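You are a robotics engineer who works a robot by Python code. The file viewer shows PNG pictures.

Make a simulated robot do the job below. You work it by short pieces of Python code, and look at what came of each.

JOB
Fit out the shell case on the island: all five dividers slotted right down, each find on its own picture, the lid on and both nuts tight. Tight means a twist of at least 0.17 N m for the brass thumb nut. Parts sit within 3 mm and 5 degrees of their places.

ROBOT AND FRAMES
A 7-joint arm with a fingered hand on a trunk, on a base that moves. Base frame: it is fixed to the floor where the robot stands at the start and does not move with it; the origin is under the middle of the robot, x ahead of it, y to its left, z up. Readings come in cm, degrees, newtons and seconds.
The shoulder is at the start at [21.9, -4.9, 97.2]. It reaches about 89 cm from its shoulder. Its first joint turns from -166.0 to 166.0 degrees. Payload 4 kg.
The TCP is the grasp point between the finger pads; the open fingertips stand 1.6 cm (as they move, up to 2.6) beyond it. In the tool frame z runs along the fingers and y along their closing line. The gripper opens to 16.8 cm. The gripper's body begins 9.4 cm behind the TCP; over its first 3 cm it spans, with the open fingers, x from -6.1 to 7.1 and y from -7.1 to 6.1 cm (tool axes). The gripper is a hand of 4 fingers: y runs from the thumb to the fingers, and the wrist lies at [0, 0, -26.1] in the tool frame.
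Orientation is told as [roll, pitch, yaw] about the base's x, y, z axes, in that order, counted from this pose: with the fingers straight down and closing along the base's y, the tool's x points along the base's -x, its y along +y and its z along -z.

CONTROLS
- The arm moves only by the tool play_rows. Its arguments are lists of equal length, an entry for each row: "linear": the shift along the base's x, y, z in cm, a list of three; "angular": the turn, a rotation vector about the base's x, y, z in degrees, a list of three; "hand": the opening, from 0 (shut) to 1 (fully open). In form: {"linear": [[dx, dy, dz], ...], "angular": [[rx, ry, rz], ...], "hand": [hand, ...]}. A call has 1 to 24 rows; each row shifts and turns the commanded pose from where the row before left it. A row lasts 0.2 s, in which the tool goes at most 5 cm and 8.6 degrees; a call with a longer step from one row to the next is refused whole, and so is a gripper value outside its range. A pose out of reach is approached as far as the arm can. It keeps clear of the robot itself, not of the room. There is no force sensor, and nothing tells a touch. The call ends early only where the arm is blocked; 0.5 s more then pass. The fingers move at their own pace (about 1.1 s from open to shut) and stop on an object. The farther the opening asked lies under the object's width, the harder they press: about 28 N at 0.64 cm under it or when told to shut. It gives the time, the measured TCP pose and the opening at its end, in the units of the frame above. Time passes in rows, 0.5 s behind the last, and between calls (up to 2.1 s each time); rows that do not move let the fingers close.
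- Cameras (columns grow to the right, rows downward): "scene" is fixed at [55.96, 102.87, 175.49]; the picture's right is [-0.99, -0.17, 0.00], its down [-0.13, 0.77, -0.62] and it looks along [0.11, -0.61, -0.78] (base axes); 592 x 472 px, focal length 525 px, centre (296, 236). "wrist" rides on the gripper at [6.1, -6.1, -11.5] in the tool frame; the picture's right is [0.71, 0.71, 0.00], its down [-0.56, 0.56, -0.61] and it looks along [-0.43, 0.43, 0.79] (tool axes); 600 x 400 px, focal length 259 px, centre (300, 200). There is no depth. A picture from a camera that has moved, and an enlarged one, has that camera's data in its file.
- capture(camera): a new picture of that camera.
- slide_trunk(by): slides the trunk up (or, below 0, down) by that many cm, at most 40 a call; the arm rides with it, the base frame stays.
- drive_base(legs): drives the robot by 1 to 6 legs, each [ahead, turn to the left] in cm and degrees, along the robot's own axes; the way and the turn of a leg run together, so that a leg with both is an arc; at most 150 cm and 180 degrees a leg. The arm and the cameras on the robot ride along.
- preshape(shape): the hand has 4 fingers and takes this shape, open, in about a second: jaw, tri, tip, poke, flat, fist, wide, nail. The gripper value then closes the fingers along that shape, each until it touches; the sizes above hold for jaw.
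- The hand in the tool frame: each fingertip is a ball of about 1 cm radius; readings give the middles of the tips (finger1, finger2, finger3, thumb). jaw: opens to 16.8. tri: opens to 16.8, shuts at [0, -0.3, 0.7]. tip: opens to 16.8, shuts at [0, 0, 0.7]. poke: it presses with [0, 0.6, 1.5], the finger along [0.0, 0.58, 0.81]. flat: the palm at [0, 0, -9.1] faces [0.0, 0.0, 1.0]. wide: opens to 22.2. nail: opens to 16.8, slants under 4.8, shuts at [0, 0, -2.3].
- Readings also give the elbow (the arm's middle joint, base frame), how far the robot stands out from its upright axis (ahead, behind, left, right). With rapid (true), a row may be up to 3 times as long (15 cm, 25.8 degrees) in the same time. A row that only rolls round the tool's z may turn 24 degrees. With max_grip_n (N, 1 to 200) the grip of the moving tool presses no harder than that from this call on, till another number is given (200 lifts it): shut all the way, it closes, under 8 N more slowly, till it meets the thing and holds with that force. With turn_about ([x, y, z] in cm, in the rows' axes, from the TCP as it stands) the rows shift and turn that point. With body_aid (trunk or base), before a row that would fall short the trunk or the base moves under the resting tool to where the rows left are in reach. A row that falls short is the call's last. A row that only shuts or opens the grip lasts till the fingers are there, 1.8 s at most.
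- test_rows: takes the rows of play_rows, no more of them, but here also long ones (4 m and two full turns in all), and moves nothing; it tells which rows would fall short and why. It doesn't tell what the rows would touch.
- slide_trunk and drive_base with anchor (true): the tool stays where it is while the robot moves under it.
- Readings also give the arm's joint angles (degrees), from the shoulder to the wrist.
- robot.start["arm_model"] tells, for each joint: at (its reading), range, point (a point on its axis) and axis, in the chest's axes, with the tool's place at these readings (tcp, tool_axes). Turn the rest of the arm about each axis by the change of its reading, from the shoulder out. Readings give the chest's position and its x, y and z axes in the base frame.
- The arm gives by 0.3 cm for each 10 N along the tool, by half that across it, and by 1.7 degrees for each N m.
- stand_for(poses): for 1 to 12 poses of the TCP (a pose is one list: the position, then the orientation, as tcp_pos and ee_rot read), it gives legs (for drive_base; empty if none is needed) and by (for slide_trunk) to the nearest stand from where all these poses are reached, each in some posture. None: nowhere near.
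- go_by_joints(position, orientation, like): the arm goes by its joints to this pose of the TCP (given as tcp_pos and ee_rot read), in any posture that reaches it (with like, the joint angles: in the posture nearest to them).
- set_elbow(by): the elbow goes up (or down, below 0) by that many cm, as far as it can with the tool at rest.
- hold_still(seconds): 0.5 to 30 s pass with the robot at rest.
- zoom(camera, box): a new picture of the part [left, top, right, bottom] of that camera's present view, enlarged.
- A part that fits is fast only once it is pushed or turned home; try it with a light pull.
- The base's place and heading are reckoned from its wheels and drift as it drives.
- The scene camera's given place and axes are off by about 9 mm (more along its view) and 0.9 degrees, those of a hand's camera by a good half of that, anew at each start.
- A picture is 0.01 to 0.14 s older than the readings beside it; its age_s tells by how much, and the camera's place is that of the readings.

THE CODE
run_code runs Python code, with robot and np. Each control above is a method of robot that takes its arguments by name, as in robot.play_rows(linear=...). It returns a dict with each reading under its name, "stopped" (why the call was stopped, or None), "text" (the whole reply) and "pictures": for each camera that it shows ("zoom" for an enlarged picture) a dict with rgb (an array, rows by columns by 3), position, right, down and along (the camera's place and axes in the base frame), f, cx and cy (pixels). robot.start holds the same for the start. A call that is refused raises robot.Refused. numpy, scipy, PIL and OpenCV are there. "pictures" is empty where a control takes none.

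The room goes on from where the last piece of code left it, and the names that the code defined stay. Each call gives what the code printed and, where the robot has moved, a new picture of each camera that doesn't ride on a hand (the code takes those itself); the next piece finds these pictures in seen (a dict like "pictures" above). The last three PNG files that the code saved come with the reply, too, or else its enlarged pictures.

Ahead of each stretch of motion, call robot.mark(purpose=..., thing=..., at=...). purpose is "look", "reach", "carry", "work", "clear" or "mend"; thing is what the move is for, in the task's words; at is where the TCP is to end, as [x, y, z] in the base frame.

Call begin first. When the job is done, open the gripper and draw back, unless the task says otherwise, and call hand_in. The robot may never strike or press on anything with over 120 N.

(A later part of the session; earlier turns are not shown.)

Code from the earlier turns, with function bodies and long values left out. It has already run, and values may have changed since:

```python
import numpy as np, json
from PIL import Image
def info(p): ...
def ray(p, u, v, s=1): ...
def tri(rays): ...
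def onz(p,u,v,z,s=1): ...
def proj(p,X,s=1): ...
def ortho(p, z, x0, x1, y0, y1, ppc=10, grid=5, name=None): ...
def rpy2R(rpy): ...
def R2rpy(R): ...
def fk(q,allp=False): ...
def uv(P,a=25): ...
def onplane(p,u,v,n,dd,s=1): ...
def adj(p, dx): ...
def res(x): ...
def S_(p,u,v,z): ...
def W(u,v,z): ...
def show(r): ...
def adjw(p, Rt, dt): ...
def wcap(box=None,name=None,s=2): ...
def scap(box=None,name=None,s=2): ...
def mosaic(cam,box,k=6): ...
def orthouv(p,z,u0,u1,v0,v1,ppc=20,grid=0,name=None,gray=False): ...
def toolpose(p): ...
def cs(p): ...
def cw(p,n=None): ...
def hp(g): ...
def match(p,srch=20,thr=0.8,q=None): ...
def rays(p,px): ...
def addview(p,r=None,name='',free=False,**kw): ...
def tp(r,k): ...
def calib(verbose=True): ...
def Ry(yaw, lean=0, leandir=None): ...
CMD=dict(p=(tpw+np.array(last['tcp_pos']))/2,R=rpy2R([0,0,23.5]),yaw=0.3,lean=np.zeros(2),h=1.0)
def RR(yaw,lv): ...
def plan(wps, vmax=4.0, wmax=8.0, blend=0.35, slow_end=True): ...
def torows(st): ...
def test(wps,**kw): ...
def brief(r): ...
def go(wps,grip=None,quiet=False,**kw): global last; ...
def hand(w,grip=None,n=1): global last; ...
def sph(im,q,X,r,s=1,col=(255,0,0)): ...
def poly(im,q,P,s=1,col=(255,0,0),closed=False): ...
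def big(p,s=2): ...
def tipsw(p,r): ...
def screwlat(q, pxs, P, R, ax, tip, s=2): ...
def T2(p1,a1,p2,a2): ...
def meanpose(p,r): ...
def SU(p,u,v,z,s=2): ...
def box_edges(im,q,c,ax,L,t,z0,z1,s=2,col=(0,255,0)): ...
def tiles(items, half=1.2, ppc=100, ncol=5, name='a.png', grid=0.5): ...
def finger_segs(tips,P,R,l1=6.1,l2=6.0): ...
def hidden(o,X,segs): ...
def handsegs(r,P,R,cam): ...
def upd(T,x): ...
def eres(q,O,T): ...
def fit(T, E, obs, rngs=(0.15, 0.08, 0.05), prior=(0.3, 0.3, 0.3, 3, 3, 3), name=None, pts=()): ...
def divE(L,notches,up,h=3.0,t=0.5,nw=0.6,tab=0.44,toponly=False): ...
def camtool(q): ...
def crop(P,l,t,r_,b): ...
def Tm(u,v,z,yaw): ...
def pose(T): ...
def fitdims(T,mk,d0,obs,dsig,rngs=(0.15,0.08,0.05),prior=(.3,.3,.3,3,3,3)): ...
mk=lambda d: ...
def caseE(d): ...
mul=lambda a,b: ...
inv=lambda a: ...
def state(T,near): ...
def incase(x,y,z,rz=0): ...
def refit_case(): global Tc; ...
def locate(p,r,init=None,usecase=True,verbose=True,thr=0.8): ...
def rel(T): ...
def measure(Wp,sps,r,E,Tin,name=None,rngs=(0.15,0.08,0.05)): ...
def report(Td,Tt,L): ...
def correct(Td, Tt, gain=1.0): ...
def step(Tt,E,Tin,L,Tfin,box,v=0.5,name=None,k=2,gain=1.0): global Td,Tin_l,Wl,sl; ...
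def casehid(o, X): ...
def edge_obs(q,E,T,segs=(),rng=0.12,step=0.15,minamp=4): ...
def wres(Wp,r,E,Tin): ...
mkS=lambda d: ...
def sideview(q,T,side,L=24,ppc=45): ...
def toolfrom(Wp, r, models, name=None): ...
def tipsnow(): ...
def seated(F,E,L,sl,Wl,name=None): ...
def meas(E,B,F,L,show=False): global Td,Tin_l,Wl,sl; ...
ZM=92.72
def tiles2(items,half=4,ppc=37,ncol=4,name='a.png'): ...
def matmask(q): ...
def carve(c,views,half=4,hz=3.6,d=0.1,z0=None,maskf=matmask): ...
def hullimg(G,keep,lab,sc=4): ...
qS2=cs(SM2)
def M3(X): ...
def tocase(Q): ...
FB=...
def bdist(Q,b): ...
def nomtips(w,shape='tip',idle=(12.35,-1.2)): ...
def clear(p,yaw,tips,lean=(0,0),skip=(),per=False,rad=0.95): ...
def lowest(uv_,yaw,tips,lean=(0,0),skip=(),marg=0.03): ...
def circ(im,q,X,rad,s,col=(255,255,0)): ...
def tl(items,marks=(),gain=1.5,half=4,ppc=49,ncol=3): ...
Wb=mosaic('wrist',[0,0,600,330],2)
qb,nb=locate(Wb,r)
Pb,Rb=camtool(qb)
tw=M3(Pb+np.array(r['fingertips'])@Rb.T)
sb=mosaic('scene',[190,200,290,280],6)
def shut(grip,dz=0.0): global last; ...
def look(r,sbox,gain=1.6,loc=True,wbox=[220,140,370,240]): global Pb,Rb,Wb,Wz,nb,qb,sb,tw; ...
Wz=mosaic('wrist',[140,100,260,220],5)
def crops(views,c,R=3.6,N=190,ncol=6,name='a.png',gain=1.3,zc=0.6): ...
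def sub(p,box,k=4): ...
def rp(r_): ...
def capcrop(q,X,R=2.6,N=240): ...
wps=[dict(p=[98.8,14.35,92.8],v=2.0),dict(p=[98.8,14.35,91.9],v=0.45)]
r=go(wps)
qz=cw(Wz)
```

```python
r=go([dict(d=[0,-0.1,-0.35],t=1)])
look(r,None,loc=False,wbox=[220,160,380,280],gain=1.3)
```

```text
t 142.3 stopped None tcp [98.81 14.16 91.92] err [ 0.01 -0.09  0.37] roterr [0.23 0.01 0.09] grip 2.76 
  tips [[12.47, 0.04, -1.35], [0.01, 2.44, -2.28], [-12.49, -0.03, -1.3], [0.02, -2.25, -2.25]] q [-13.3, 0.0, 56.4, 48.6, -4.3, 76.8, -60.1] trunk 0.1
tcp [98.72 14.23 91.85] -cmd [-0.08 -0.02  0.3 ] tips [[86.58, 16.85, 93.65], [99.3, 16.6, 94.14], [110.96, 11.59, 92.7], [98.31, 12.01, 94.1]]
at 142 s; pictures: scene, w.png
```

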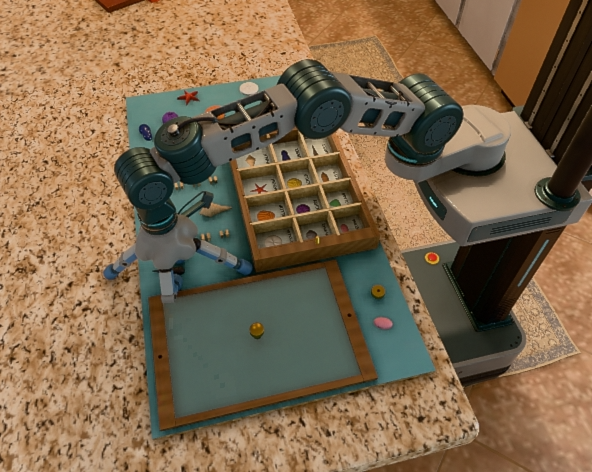

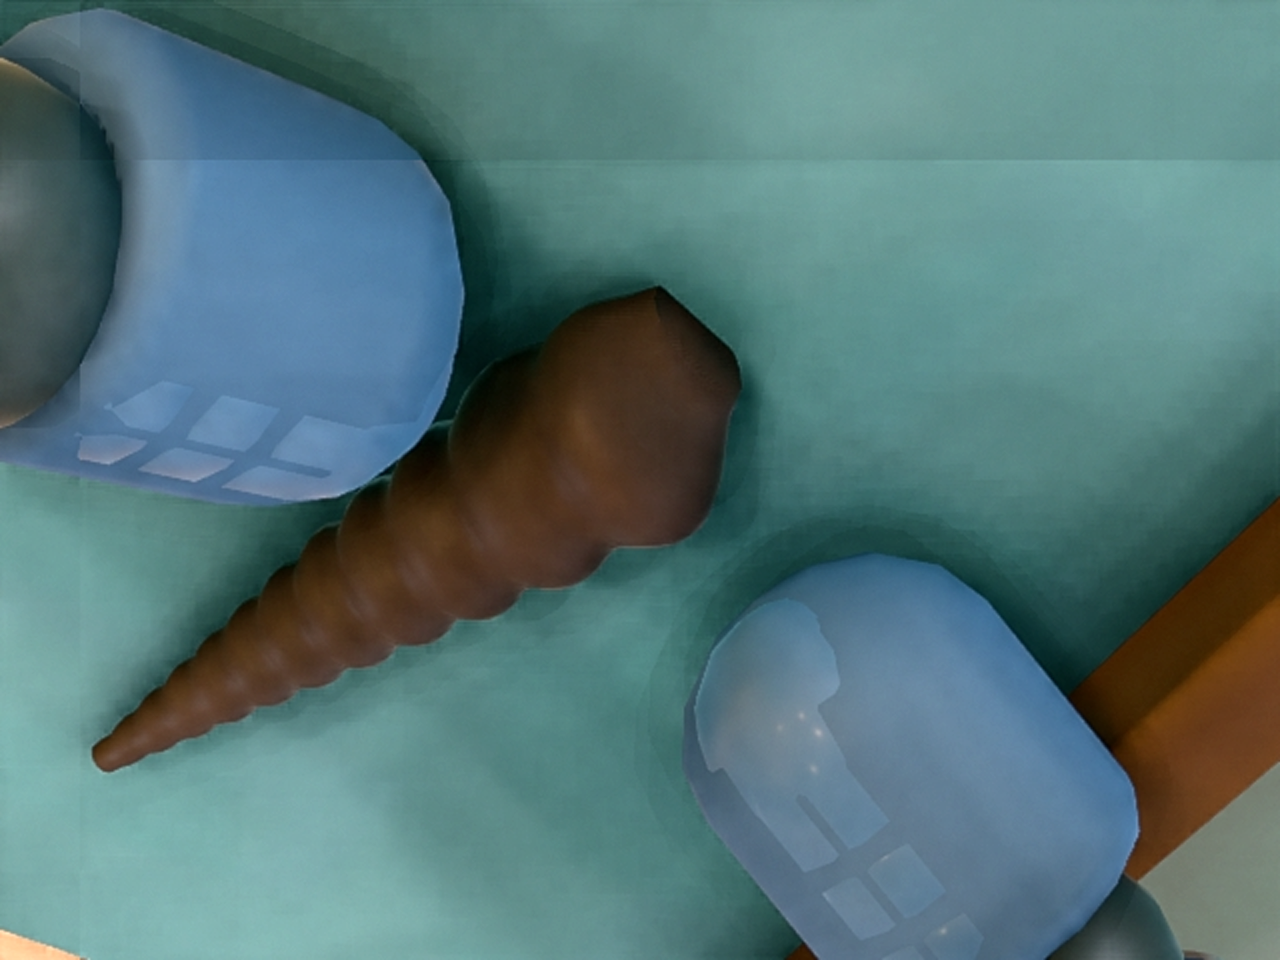

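```python
r=hand(0,grip=5,n=4)
look(r,[110,210,230,290],loc=False,wbox=[220,160,380,280],gain=1.3)
```

```text
t 144.0 stopped None tcp [98.83 14.16 91.93] err [ 0.03 -0.09  0.38] roterr [ 0.09 -0.16 -0.1 ] grip 0.8 
  tips [[12.4, -0.03, -1.32], [0.01, 1.44, -2.29], [-12.24, -0.09, -1.18], [0.07, -1.29, -2.31]] q [-13.3, -0.1, 56.2, 48.7, -4.1, 76.7, -60.2] trunk 0.1
tcp [98.78 14.29 91.89] -cmd [-0.02  0.04  0.34] tips [[86.7, 16.86, 93.61], [99.14, 15.68, 94.18], [110.76, 11.63, 92.66], [98.51, 13.03, 94.2]]
at 144 s; pictures: scene, s.png, w.png
```

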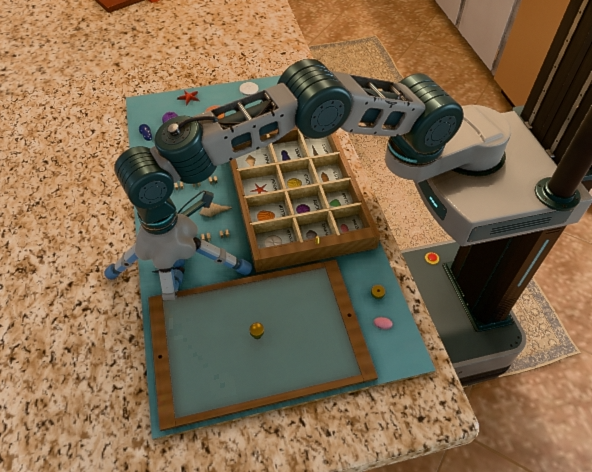

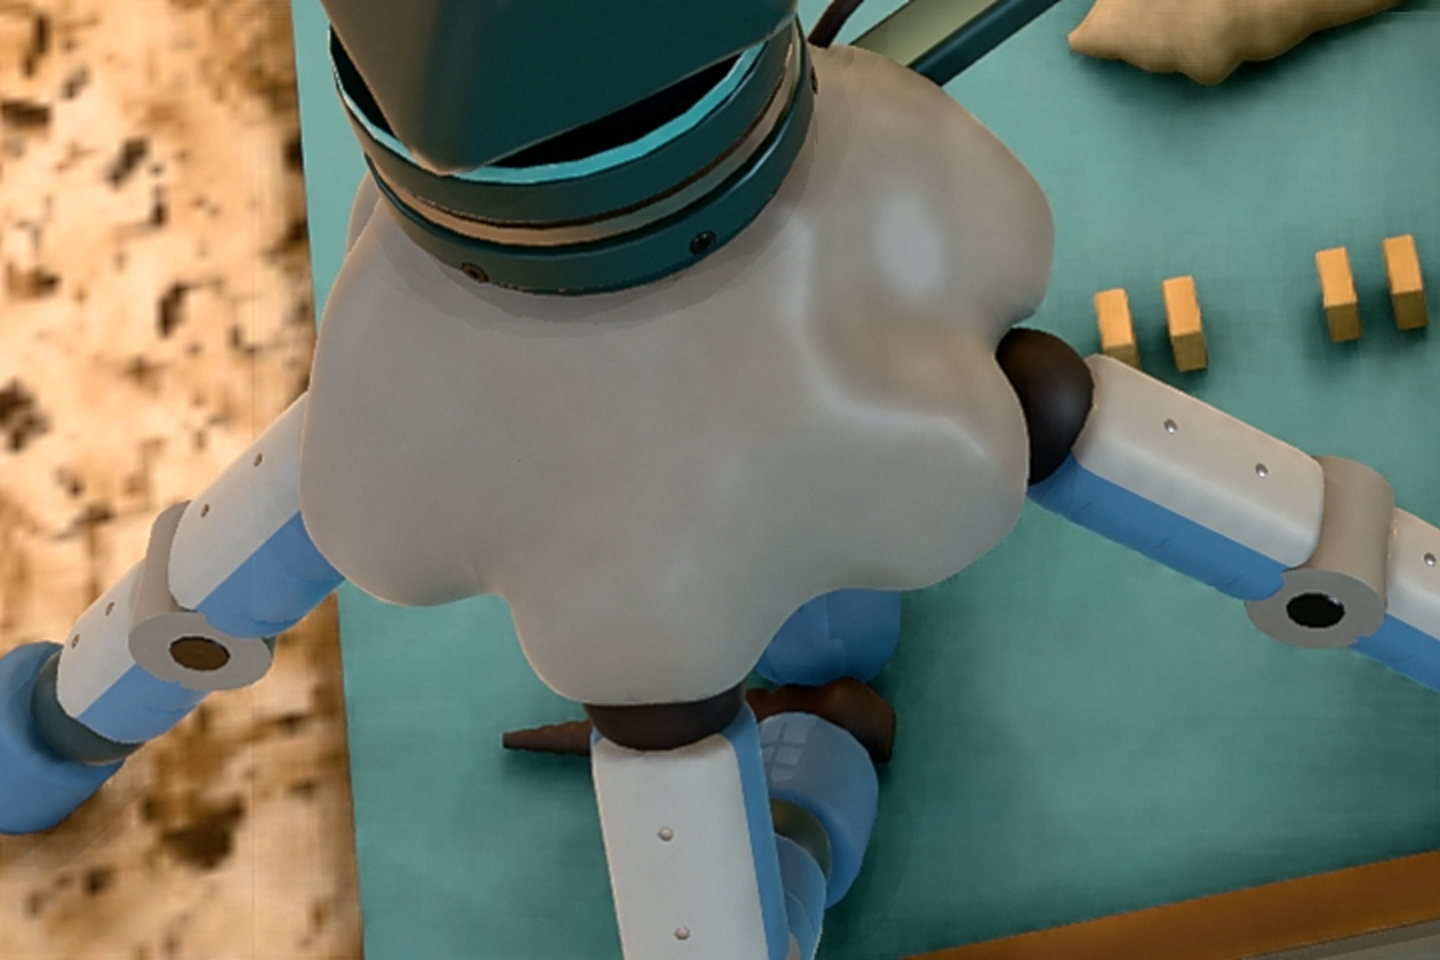

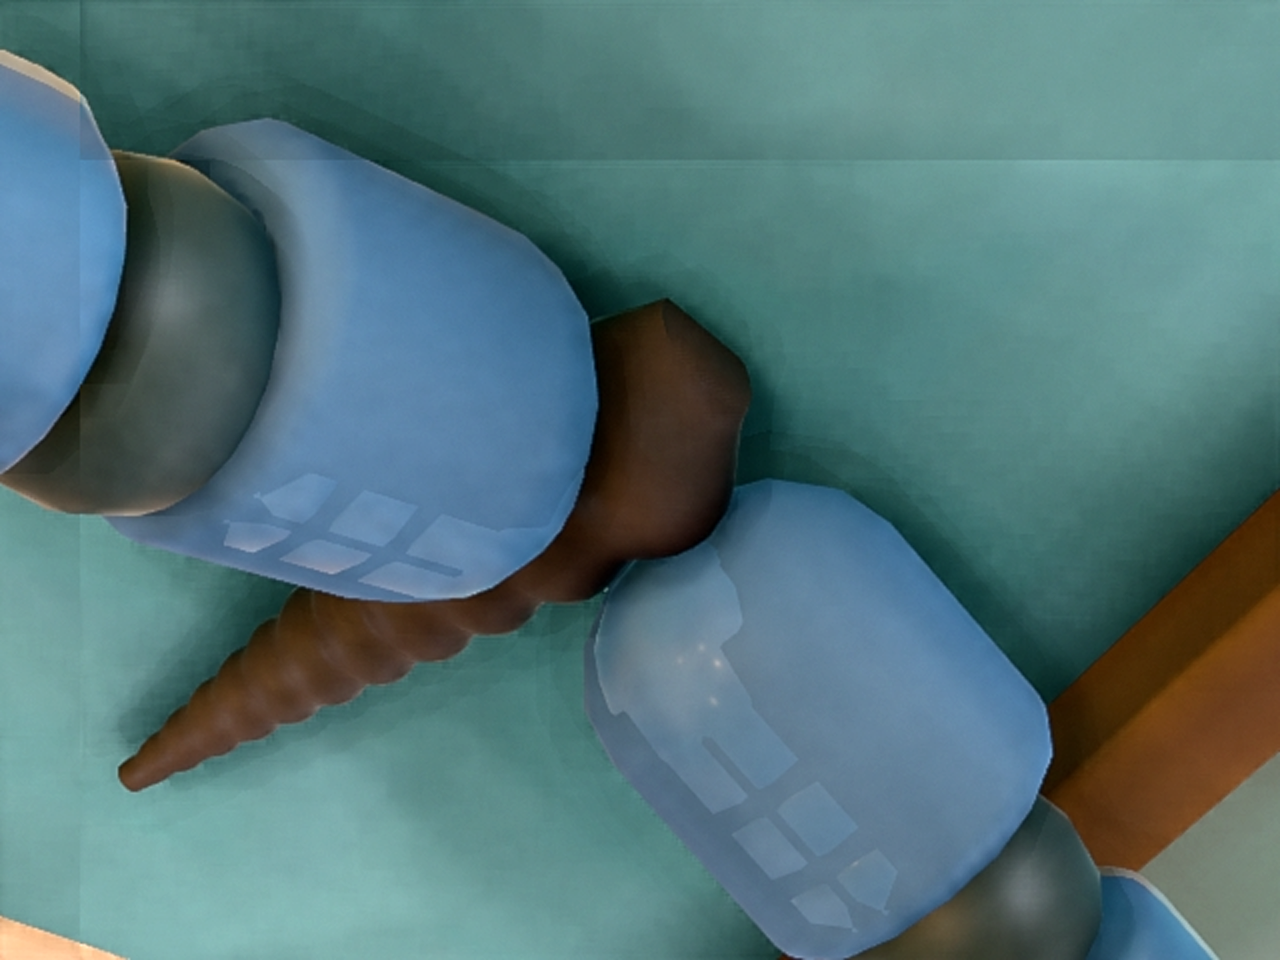

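```python
robot.mark(purpose='carry',thing='auger',at=W(65.3,-10.2,95).tolist())
r=go([dict(d=[0,0,2.0],v=0.8)])
look(r,[110,200,230,280],loc=False,wbox=[220,160,380,280],gain=1.3)
```

```text
t 145.3 stopped None tcp [98.72 13.94 93.54] err [-0.08 -0.31 -0.01] roterr [-0.   -0.14 -0.  ] grip 0.81 
  tips [[10.69, 0.0, 0.03], [0.01, 1.44, -2.29], [-10.93, -0.04, -0.09], [0.07, -1.29, -2.31]] q [-13.2, 0.0, 55.0, 47.7, -4.6, 79.0, -59.9] trunk 0.1
tcp [98.67 13.99 93.51] -cmd [-0.13 -0.26 -0.04] tips [[88.21, 16.21, 93.84], [99.03, 15.39, 95.8], [109.35, 11.69, 93.24], [98.4, 12.73, 95.83]]
at 145 s; pictures: scene, s.png, w.png
```

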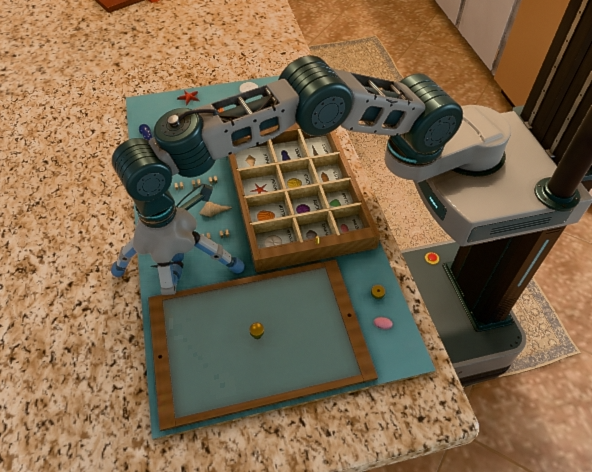

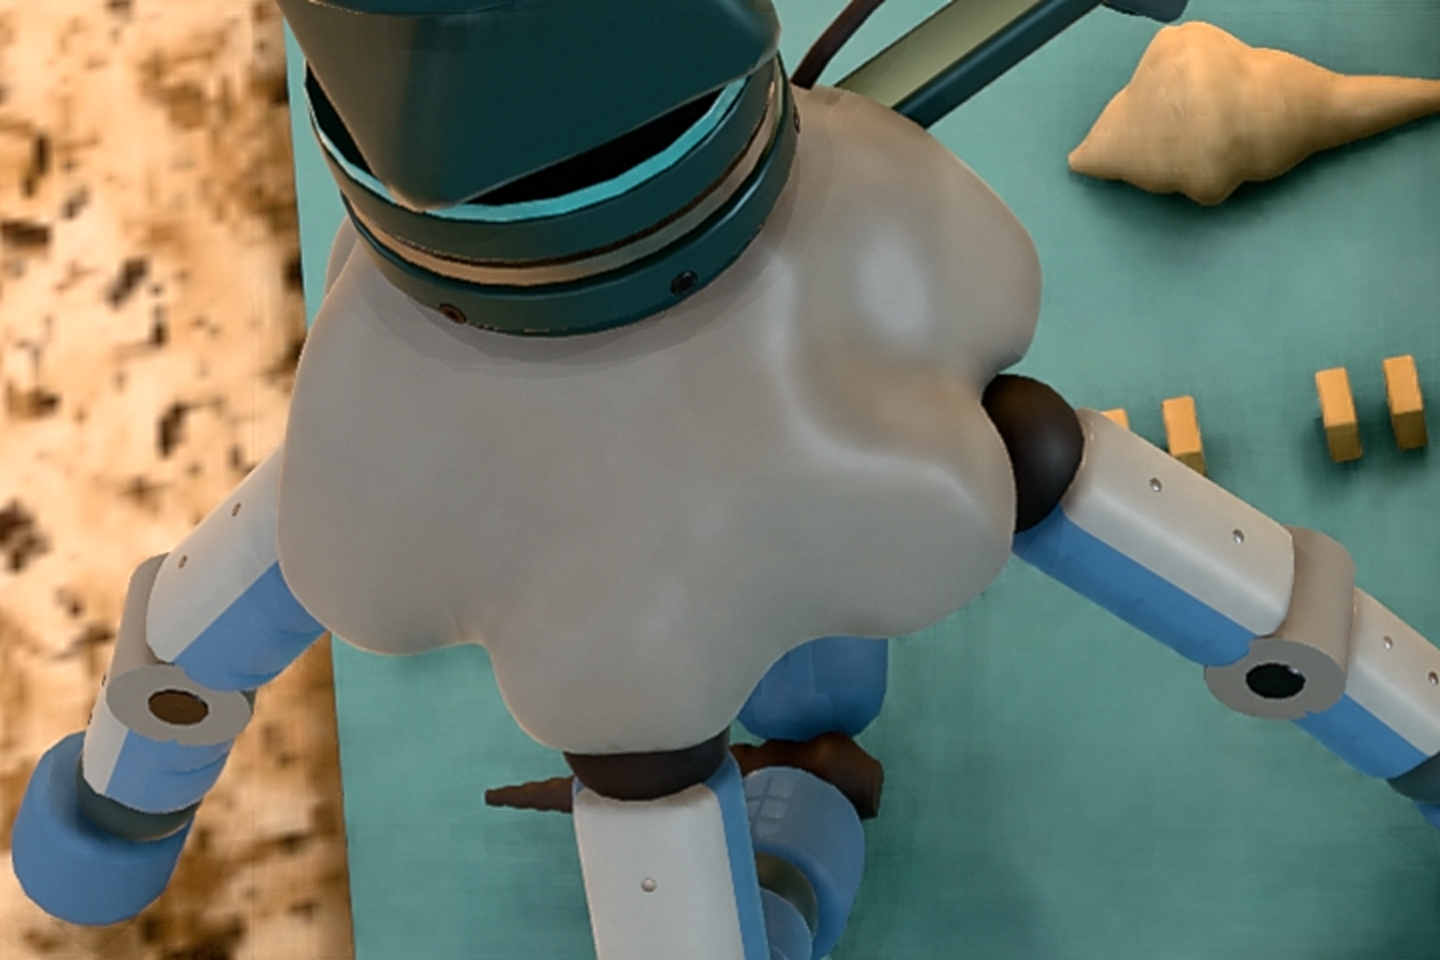

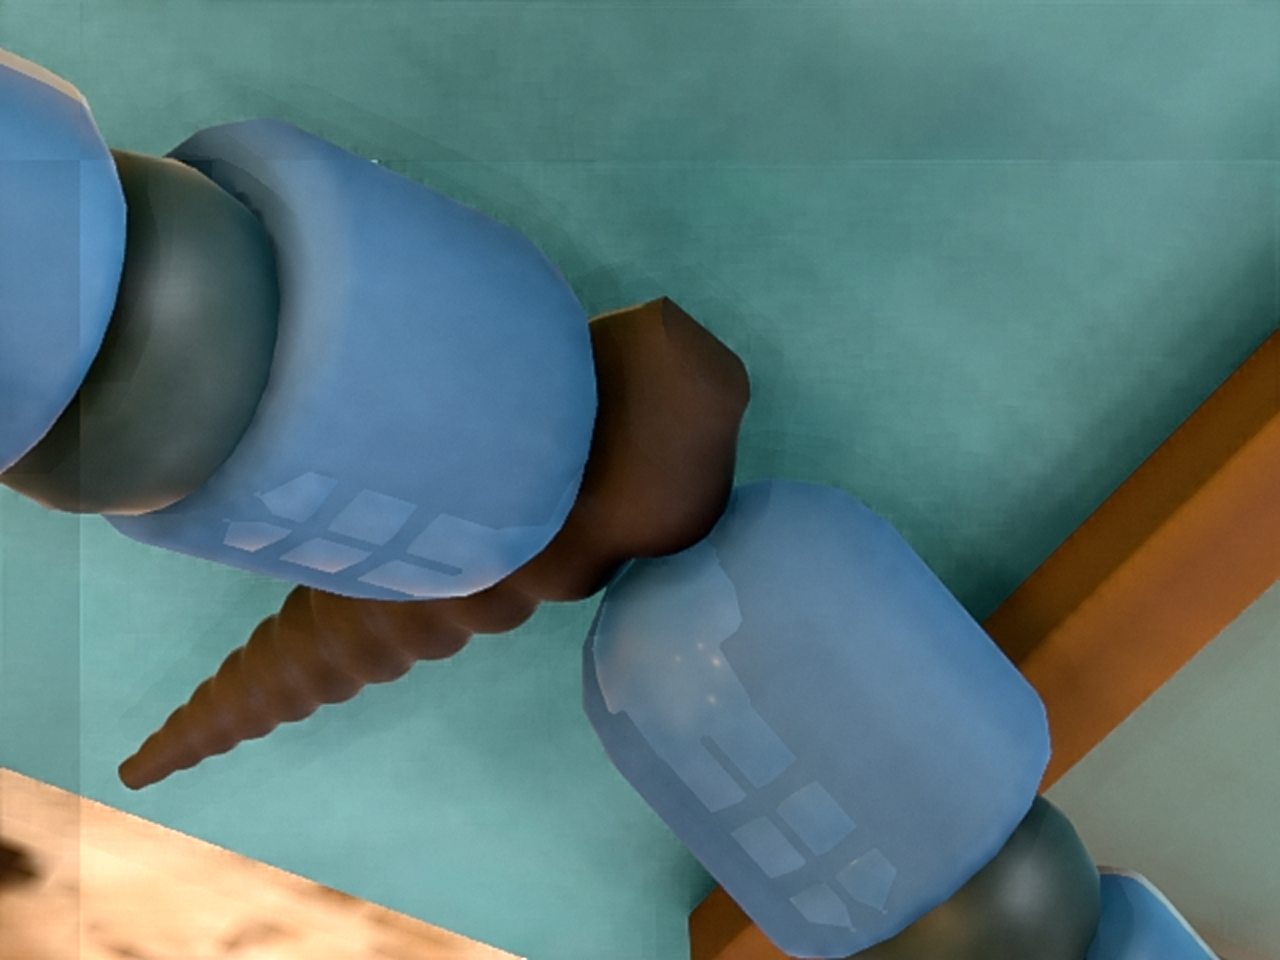

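```python
FB.pop('auger',None)
def ntips(r_,idle=(10.8,0.0),z=-2.3): return [[idle[0],0,idle[1]],[0,r_,z],[-idle[0],0,idle[1]],[0,-r_,z]]
def lowest(uv_,yaw,tipsets,lean=(0,0),skip=(),marg=0.03,rad=1.15):
    for z_ in np.arange(99.5,91,-0.25):
        if min(clear([*uv_,z_],yaw,t,lean,skip,rad=rad) for t in tipsets)<marg: break
    lo,hi=z_,z_+0.25
    for _ in range(3):
        m_=(lo+hi)/2
        if min(clear([*uv_,m_],yaw,t,lean,skip,rad=rad) for t in tipsets)>marg: hi=m_
        else: lo=m_
    return hi
TS=[ntips(1.37),ntips(1.85,(12.4,-1.3)),ntips(1.6,(11.6,-.6))]
for ph in (-90,-110,-120,-128,-135,-142):
    for c in ((65.3,-9.6),(65.6,-9.8),(66.0,-9.6),(65.6,-10.4)):
        z_=lowest(c,ph,TS); print(ph,c,'z %.2f drop %.2f'%(z_,z_+0.83-93.53),clear([*c,z_],ph,TS[0],per=True,rad=1.15),clear([*c,z_],ph,TS[1],per=True,rad=1.15)[0])
```

```text
-90 (65.3, -9.6) z 97.59 drop 4.89 [('S2', 0.06), ('L-5', 2.68), ('wall-v', 1.88), ('wall-u', 2.44)] ('S2', 1.45)
-90 (65.6, -9.8) z 97.50 drop 4.80 [('S2', 0.04), ('L-5', 2.47), ('wall-v', 2.0), ('wall-u', 2.48)] ('S2', 1.3)
-90 (66.0, -9.6) z 97.59 drop 4.89 [('S2', 0.06), ('L-5', 2.44), ('wall-v', 1.88), ('wall-u', 2.72)] ('S2', 1.45)
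-90 (65.6, -10.4) z 96.97 drop 4.27 [('S2', 0.09), ('L-5', 1.99), ('wall-v', 2.22), ('wall-u', 1.99)] ('S2', 0.7)
-110 (65.3, -9.6) z 97.59 drop 4.89 [('L-5', 0.05), ('L-5', 2.71), ('wall-u', 1.33), ('wall-u', 2.48)] ('S2', 1.32)
-110 (65.6, -9.8) z 97.47 drop 4.77 [('L-5', 0.04), ('L-5', 2.48), ('wall-u', 1.44), ('wall-u', 2.5)] ('S2', 1.2)
-110 (66.0, -9.6) z 97.12 drop 4.42 [('L-5', 0.05), ('L-5', 2.01), ('wall-v', 1.09), ('wall-u', 2.35)] ('S2', 0.86)
-110 (65.6, -10.4) z 97.47 drop 4.77 [('L-5', 0.04), ('L-5', 2.48), ('wall-u', 1.95), ('wall-u', 2.5)] ('S2', 1.22)
-120 (65.3, -9.6) z 96.28 drop 3.58 [('S2', 0.63), ('L-5', 1.58), ('wall-u', 0.3), ('wall-u', 1.36)] ('S2', 0.08)
-120 (65.6, -9.8) z 96.16 drop 3.46 [('S2', 0.83), ('L-5', 1.34), ('wall-u', 0.23), ('wall-u', 1.38)] ('S2', 0.05)
-120 (66.0, -9.6) z 96.31 drop 3.61 [('S2', 0.64), ('L-5', 1.3), ('wall-u', 0.04), ('wall-u', 1.7)] ('S2', 0.11)
-120 (65.6, -10.4) z 94.91 drop 2.21 [('floor', 0.23), ('L-5', 0.22), ('wall-u', 0.05), ('wall-u', 0.26)] ('S2', 0.05)
-128 (65.3, -9.6) z 94.84 drop 2.14 [('floor', 0.16), ('L-5', 0.4), ('wall-u', 0.44), ('wall-u', 0.18)] ('S2', 0.23)
-128 (65.6, -9.8) z 94.78 drop 2.08 [('floor', 0.1), ('L-5', 0.2), ('wall-u', 0.14), ('wall-u', 0.27)] ('S2', 0.43)
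-128 (66.0, -9.6) z 95.50 drop 2.80 [('floor', 0.82), ('L-5', 0.64), ('wall-u', 0.04), ('wall-u', 1.09)] ('S2', 0.28)
-128 (65.6, -10.4) z 94.78 drop 2.08 [('floor', 0.1), ('L-5', 0.2), ('wall-u', 0.18), ('wall-u', 0.27)] ('L3', 0.96)
-135 (65.3, -9.6) z 94.72 drop 2.02 [('floor', 0.04), ('L-5', 0.41), ('mat', 0.85), ('wall-u', 0.2)] ('L3', 0.13)
-135 (65.6, -9.8) z 95.81 drop 3.11 [('L3', 0.97), ('L-5', 1.19), ('wall-u', 1.34), ('wall-u', 1.29)] ('L3', 0.05)
-135 (66.0, -9.6) z 96.16 drop 3.46 [('L3', 0.57), ('L-5', 1.27), ('wall-u', 1.12), ('wall-u', 1.79)] ('L3', 0.04)
-135 (65.6, -10.4) z 95.78 drop 3.08 [('L3', 0.97), ('L-5', 1.16), ('wall-u', 1.33), ('wall-u', 1.26)] ('L3', 0.04)
-142 (65.3, -9.6) z 96.59 drop 3.89 [('L3', 0.41), ('L-5', 2.1), ('wall-u', 2.65), ('wall-u', 1.91)] ('L3', 0.35)
-142 (65.6, -9.8) z 96.84 drop 4.14 [('L3', 0.17), ('L-5', 2.14), ('wall-u', 2.49), ('wall-u', 2.28)] ('L3', 0.57)
-142 (66.0, -9.6) z 97.25 drop 4.55 [('L3', 0.04), ('L-5', 2.29), ('wall-u', 2.32), ('S-6', 2.66)] ('L3', 0.98)
-142 (65.6, -10.4) z 96.84 drop 4.14 [('L3', 0.17), ('L-5', 2.14), ('wall-u', 2.5), ('wall-u', 2.28)] ('L3', 0.57)
at 145 s; pictures: none, as the robot has not moved
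```

```python
robot.mark(purpose='carry',thing='auger',at=W(65.5,-9.8,94.9).tolist())
wps=[dict(p=[98.3,13.9,98.6],v=3),dict(p=[93,10.5,101],yaw=-30,lean=[0,0]),dict(p=[67.5,-8.4,101],yaw=-122),dict(p=[65.5,-9.7,98.4],yaw=-129,v=2.5)]
test(wps); r=go(wps)
look(r,[290,90,400,190],wbox=None,gain=1.2); Image.fromarray(Wb['rgb']).save('w.png')
print(clear(M3(Pb)-[0,0,3.5],-129,r['fingertips'],per=True,rad=1.15))
```

```text
18 rows: every row is in reach
fingertips at the last pose, as now bent (base frame): [[67.1, 27.0, 98.4], [65.5, 16.3, 100.7], [61.2, 6.2, 98.5], [62.9, 17.1, 100.7]]
t 149.4 stopped None tcp [65.41 -9.94 98.33] err [-0.09 -0.24 -0.07] roterr [ 0.16 -0.13 -0.3 ] grip 0.78 
  tips [[10.75, -0.09, 0.11], [0.01, 1.44, -2.29], [-10.3, 0.06, 0.21], [0.07, -1.29, -2.31]] q [-16.9, 53.0, -20.2, 141.6, -0.3, 58.6, 3.7] trunk 0.1
locate 47 132 [-0.04  0.09 -0.04 -0.08  0.05  0.  ] sd [0.017, 0.018, 0.018, 0.06, 0.057, 0.03]
tcp [65.34 -9.95 98.31] -cmd [-0.16 -0.25 -0.09] tips [[72.05, -1.55, 98.23], [66.46, -10.86, 100.6], [58.89, -17.98, 98.07], [64.38, -9.09, 100.62]]
[('floor', 0.02), ('L-5', 0.33), ('wall-u', 0.19), ('wall-u', 0.23)]
at 149 s; pictures: scene, s.png, w.png
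```

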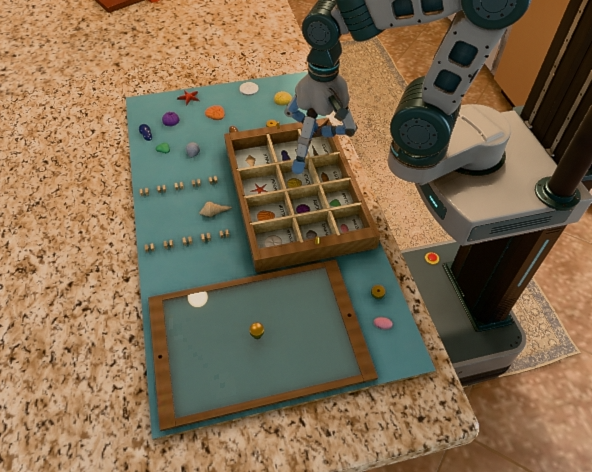

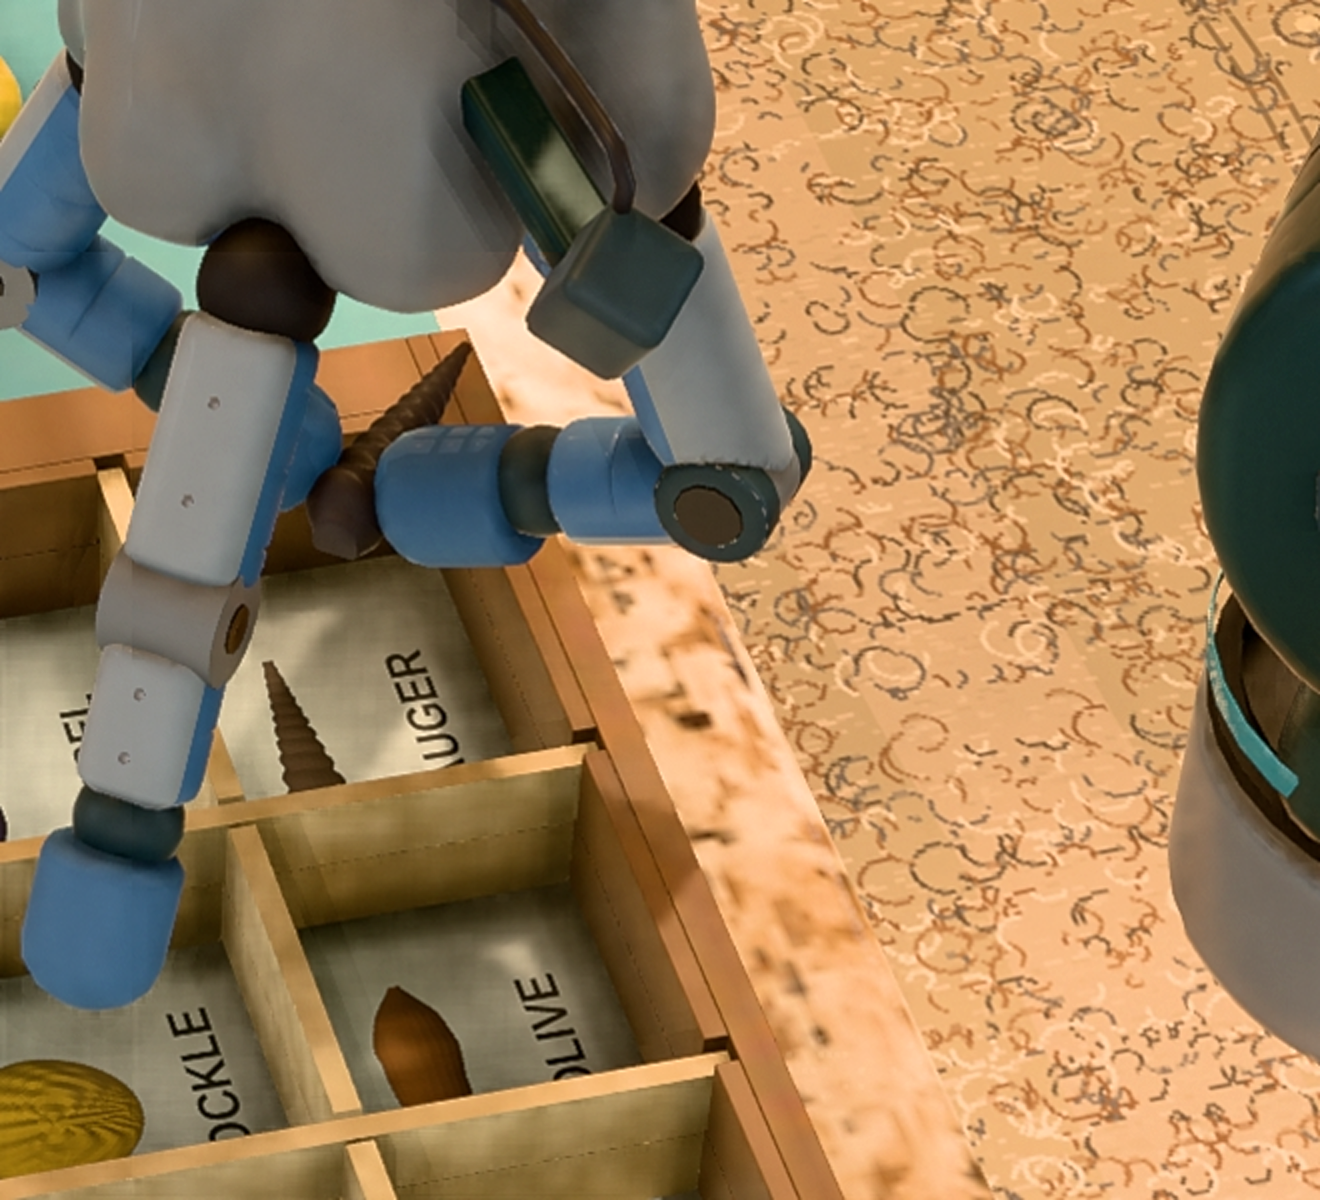

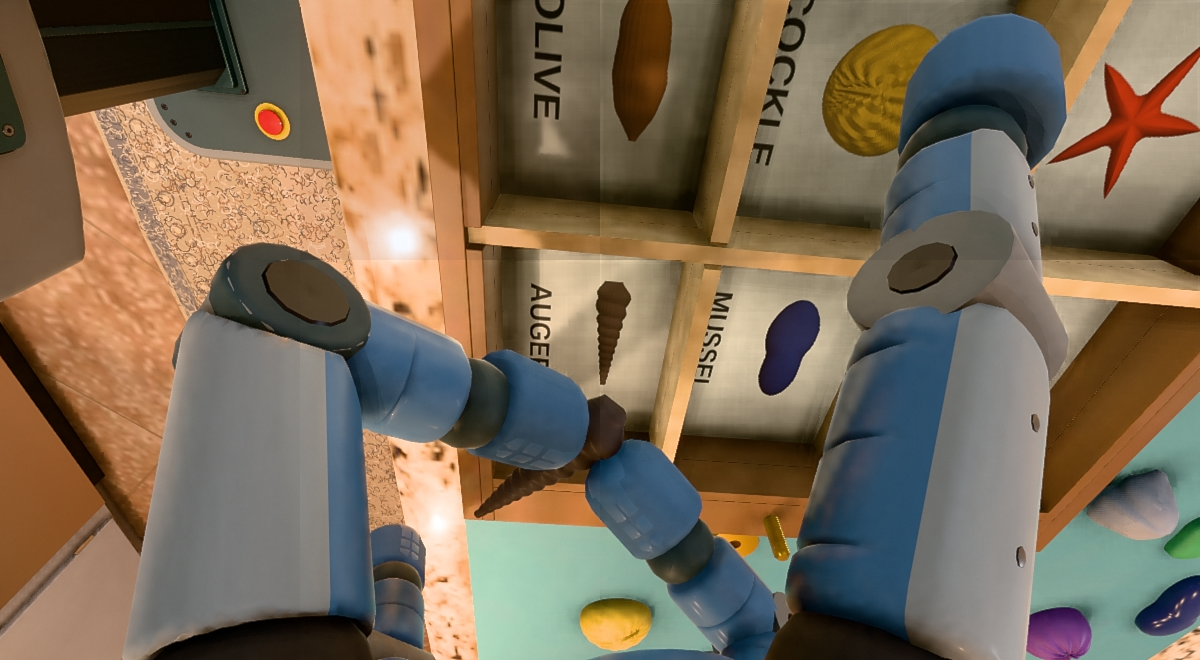

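```python
X,e=tri([ray(cs(sb),470,343,2),ray(qb,477,515,1)]); print(M3(X),e,(X-Pb)@Rb)
for ph in (-129,-126,-124):
  for c in ((65.6,-9.9),(65.75,-9.9),(65.7,-10.2)):
    tp_=M3(W(*c,95)+RR(ph,np.zeros(2))@((X-Pb)@Rb)); TS=[r['fingertips'],ntips(1.85,(12.4,-1.3)),ntips(1.6,(11.6,-.6))]
    z_=lowest(c,ph,TS); print(ph,c,'tip',tp_[:2],'z %.2f'%z_,clear([*c,z_],ph,TS[0],per=True,rad=1.15))
```

```text
[ 62.34 -13.4   99.74] [np.float64(0.028415349584972334), np.float64(0.02841534958497201)] [-4.57 -0.15 -1.45]
-129 (65.6, -9.9) tip [ 62.61 -13.35] z 95.06 [('floor', 0.27), ('L-5', 0.43), ('wall-u', 0.04), ('wall-u', 0.58)]
-129 (65.75, -9.9) tip [ 62.76 -13.35] z 95.47 [('floor', 0.68), ('L-5', 0.71), ('wall-u', 0.04), ('wall-u', 1.01)]
-129 (65.7, -10.2) tip [ 62.71 -13.65] z 95.34 [('floor', 0.55), ('L-5', 0.62), ('wall-u', 0.04), ('wall-u', 0.87)]
-126 (65.6, -9.9) tip [ 62.79 -13.51] z 96.06 [('floor', 1.27), ('L-5', 1.27), ('wall-u', 0.04), ('wall-u', 1.41)]
-126 (65.75, -9.9) tip [ 62.94 -13.51] z 96.38 [('S2', 1.54), ('L-5', 1.47), ('wall-u', 0.05), ('wall-u', 1.76)]
-126 (65.7, -10.2) tip [ 62.89 -13.81] z 96.00 [('floor', 1.21), ('L-5', 1.17), ('wall-u', 0.03), ('wall-u', 1.4)]
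-124 (65.6, -9.9) tip [ 62.92 -13.6 ] z 96.41 [('S2', 1.33), ('L-5', 1.56), ('wall-u', 0.04), ('wall-u', 1.7)]
-124 (65.75, -9.9) tip [ 63.07 -13.6 ] z 96.66 [('S2', 1.33), ('L-5', 1.71), ('wall-u', 0.05), ('wall-u', 1.99)]
-124 (65.7, -10.2) tip [ 63.02 -13.9 ] z 96.22 [('floor', 1.43), ('L-5', 1.34), ('wall-u', 0.05), ('wall-u', 1.57)]
at 149 s; pictures: none, as the robot has not moved
```

```python
r=go([dict(p=[65.82,-9.68,96.2],yaw=-129.5,v=1.8),dict(p=[65.82,-9.68,95.1],v=0.8)])
look(r,None,wbox=None); Image.fromarray(Wb['rgb']).save('w0.png')
```

```text
t 150.6 stopped None tcp [ 65.87 -10.04  95.24] err [ 0.05 -0.36  0.14] roterr [0.06 0.08 0.2 ] grip 0.78 
  tips [[10.75, -0.09, 0.11], [0.01, 1.44, -2.29], [-10.3, 0.06, 0.21], [0.07, -1.29, -2.31]] q [-23.9, 62.1, -11.1, 141.1, -0.2, 50.1, 1.8] trunk 0.1
locate 25 135 [-0.07  0.02  0.01 -0.05  0.04  0.02] sd [0.013, 0.013, 0.017, 0.063, 0.046, 0.039]
tcp [65.77 -9.93 95.1 ] -cmd [-0.05 -0.25  0.  ] tips [[72.52, -1.57, 95.02], [66.89, -10.85, 97.39], [59.28, -17.93, 94.86], [64.82, -9.07, 97.41]]
at 151 s; pictures: scene, w0.png
```

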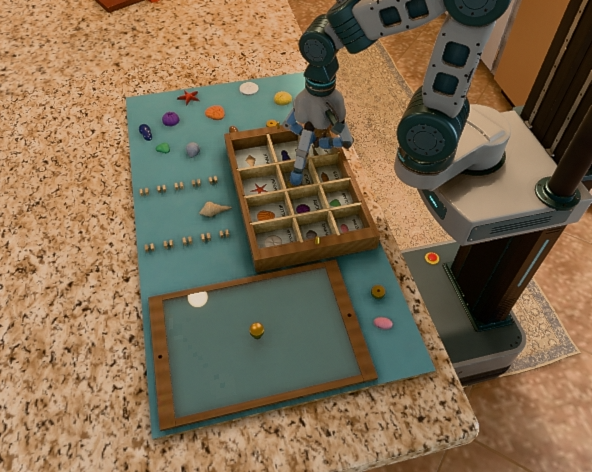

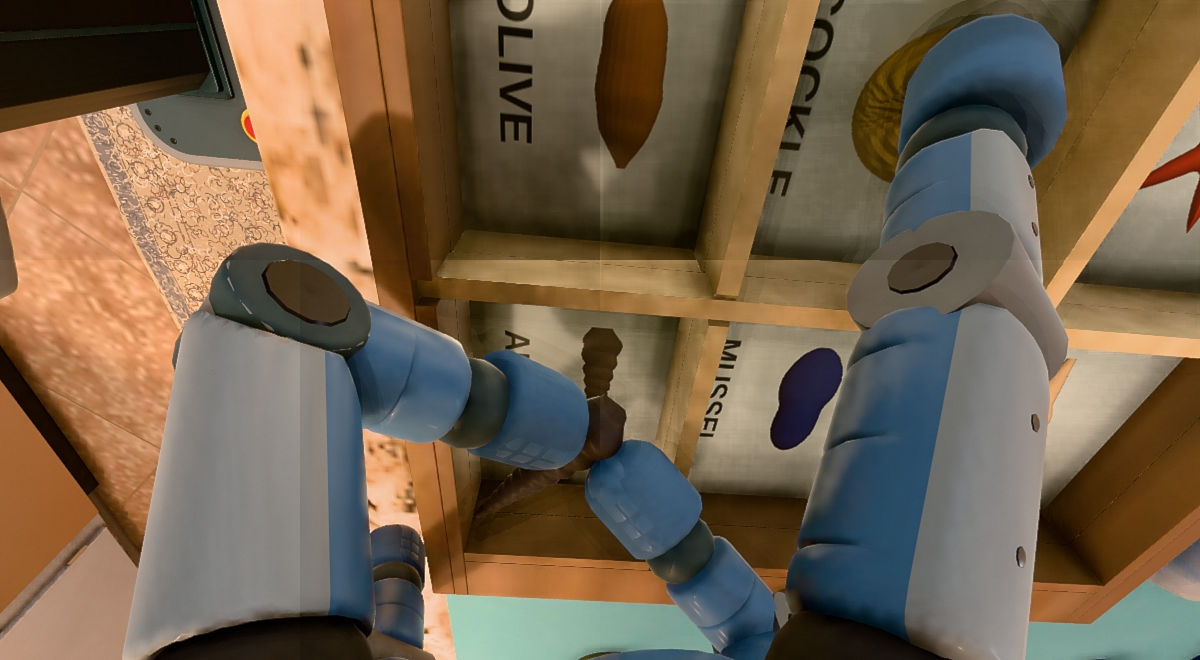

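```python
robot.mark(purpose='clear',thing='auger',at=W(65.8,-9.7,99.5).tolist())
r=go([dict(d=[0,0,-0.2],t=1),dict(w=1.9,t=1)])
look(r,None,wbox=None); Image.fromarray(Wb['rgb']).save('w0.png')
tl([('W',qb,94.0,65,-10)],ncol=1,half=5,ppc=45)
```

```text
t 151.9 stopped None tcp [65.85 -9.96 94.99] err [ 0.03 -0.28  0.09] roterr [0.  0.  0.1] grip 1.9 
  tips [[12.27, 0.01, -1.08], [0.01, 1.88, -2.3], [-12.25, 0.04, -1.13], [0.04, -1.91, -2.23]] q [-23.9, 62.0, -10.9, 141.4, -0.2, 49.6, 1.9] trunk 0.1
locate 20 127 [-0.05 -0.02 -0.    0.01  0.02  0.1 ] sd [0.019, 0.014, 0.018, 0.061, 0.076, 0.037]
tcp [65.77 -9.88 94.91] -cmd [-0.05 -0.2   0.01] tips [[73.58, -0.41, 96.01], [67.23, -11.07, 97.21], [58.02, -19.37, 96.02], [64.32, -8.64, 97.14]]
at 152 s; pictures: scene, w0.png, a.png
```

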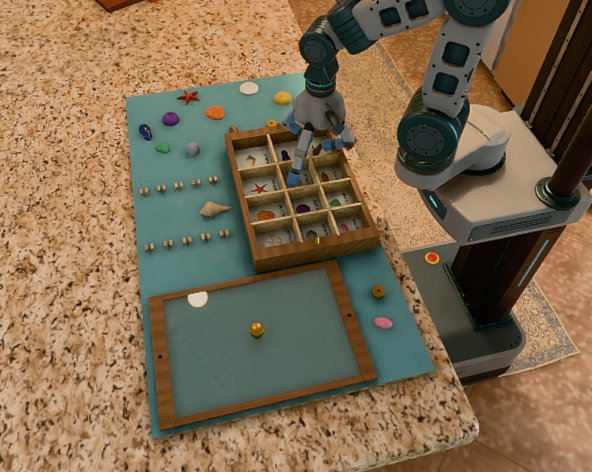

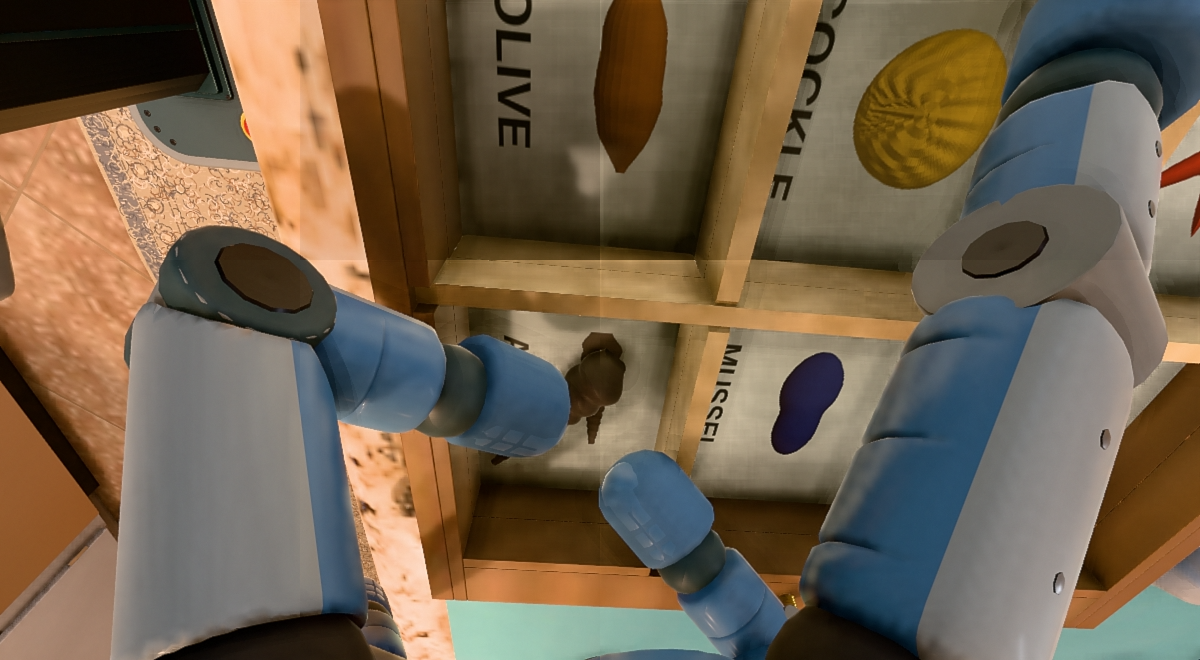

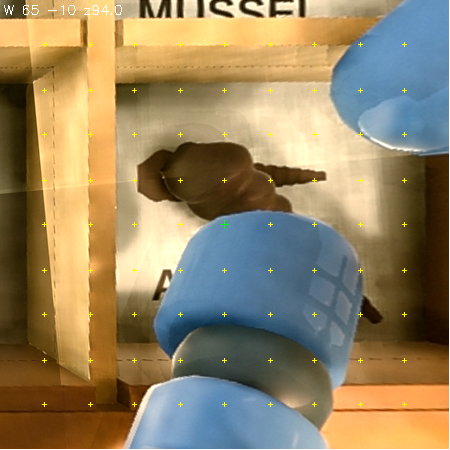

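```python
robot.mark(purpose='reach',thing='sand dollar',at=W(76.3,-36.3,91.7).tolist())
wps=[dict(p=[65.82,-9.7,99.0],v=3),dict(p=[67.5,-14,100.0],yaw=-122,w=3),dict(p=[75,-33.5,99.0],yaw=-92,w=4.7,lean=[0,2.1]),dict(p=[76.3,-36.1,94.5],yaw=-90,v=3)]
test(wps); r=go(wps,grip=200)
look(r,[200,40,320,130],wbox=[180,80,420,300],gain=1.1)
qz=cw(Wz,nb); tl([('W',qz,ZM+0.4,76,-36),('S',qS2,ZM+0.4,76,-36)],tw,ncol=2,gain=1.1)
```

```text
11 rows: every row is in reach
fingertips at the last pose, as now bent (base frame): [[79.7, 7.9, 96.0], [86.3, -2.6, 96.8], [89.4, -14.6, 95.2], [82.8, -4.1, 96.8]]
t 154.8 stopped None tcp [ 76.67 -36.41  94.38] err [ 0.37 -0.31 -0.12] roterr [-0.1  0.1  0.4] grip 4.63 
  tips [[12.39, 0.03, -1.2], [-0.02, 3.28, -2.33], [-12.38, 0.02, -1.19], [0.04, -3.24, -2.3]] q [5.1, 45.9, 29.6, 89.7, -2.6, 62.2, -48.8] trunk 0.1
locate 0 0 [0. 0. 0. 0. 0. 0.] sd [0.08, 0.08, 0.08, 0.12, 0.12, 0.12]
tcp [ 76.68 -36.33  94.44] -cmd [ 0.38 -0.23 -0.06] tips [[76.63, -23.99, 96.07], [79.97, -36.41, 96.77], [76.79, -48.75, 95.2], [73.44, -36.39, 96.74]]
at 155 s; pictures: scene, s.png, w.png, a.png
```

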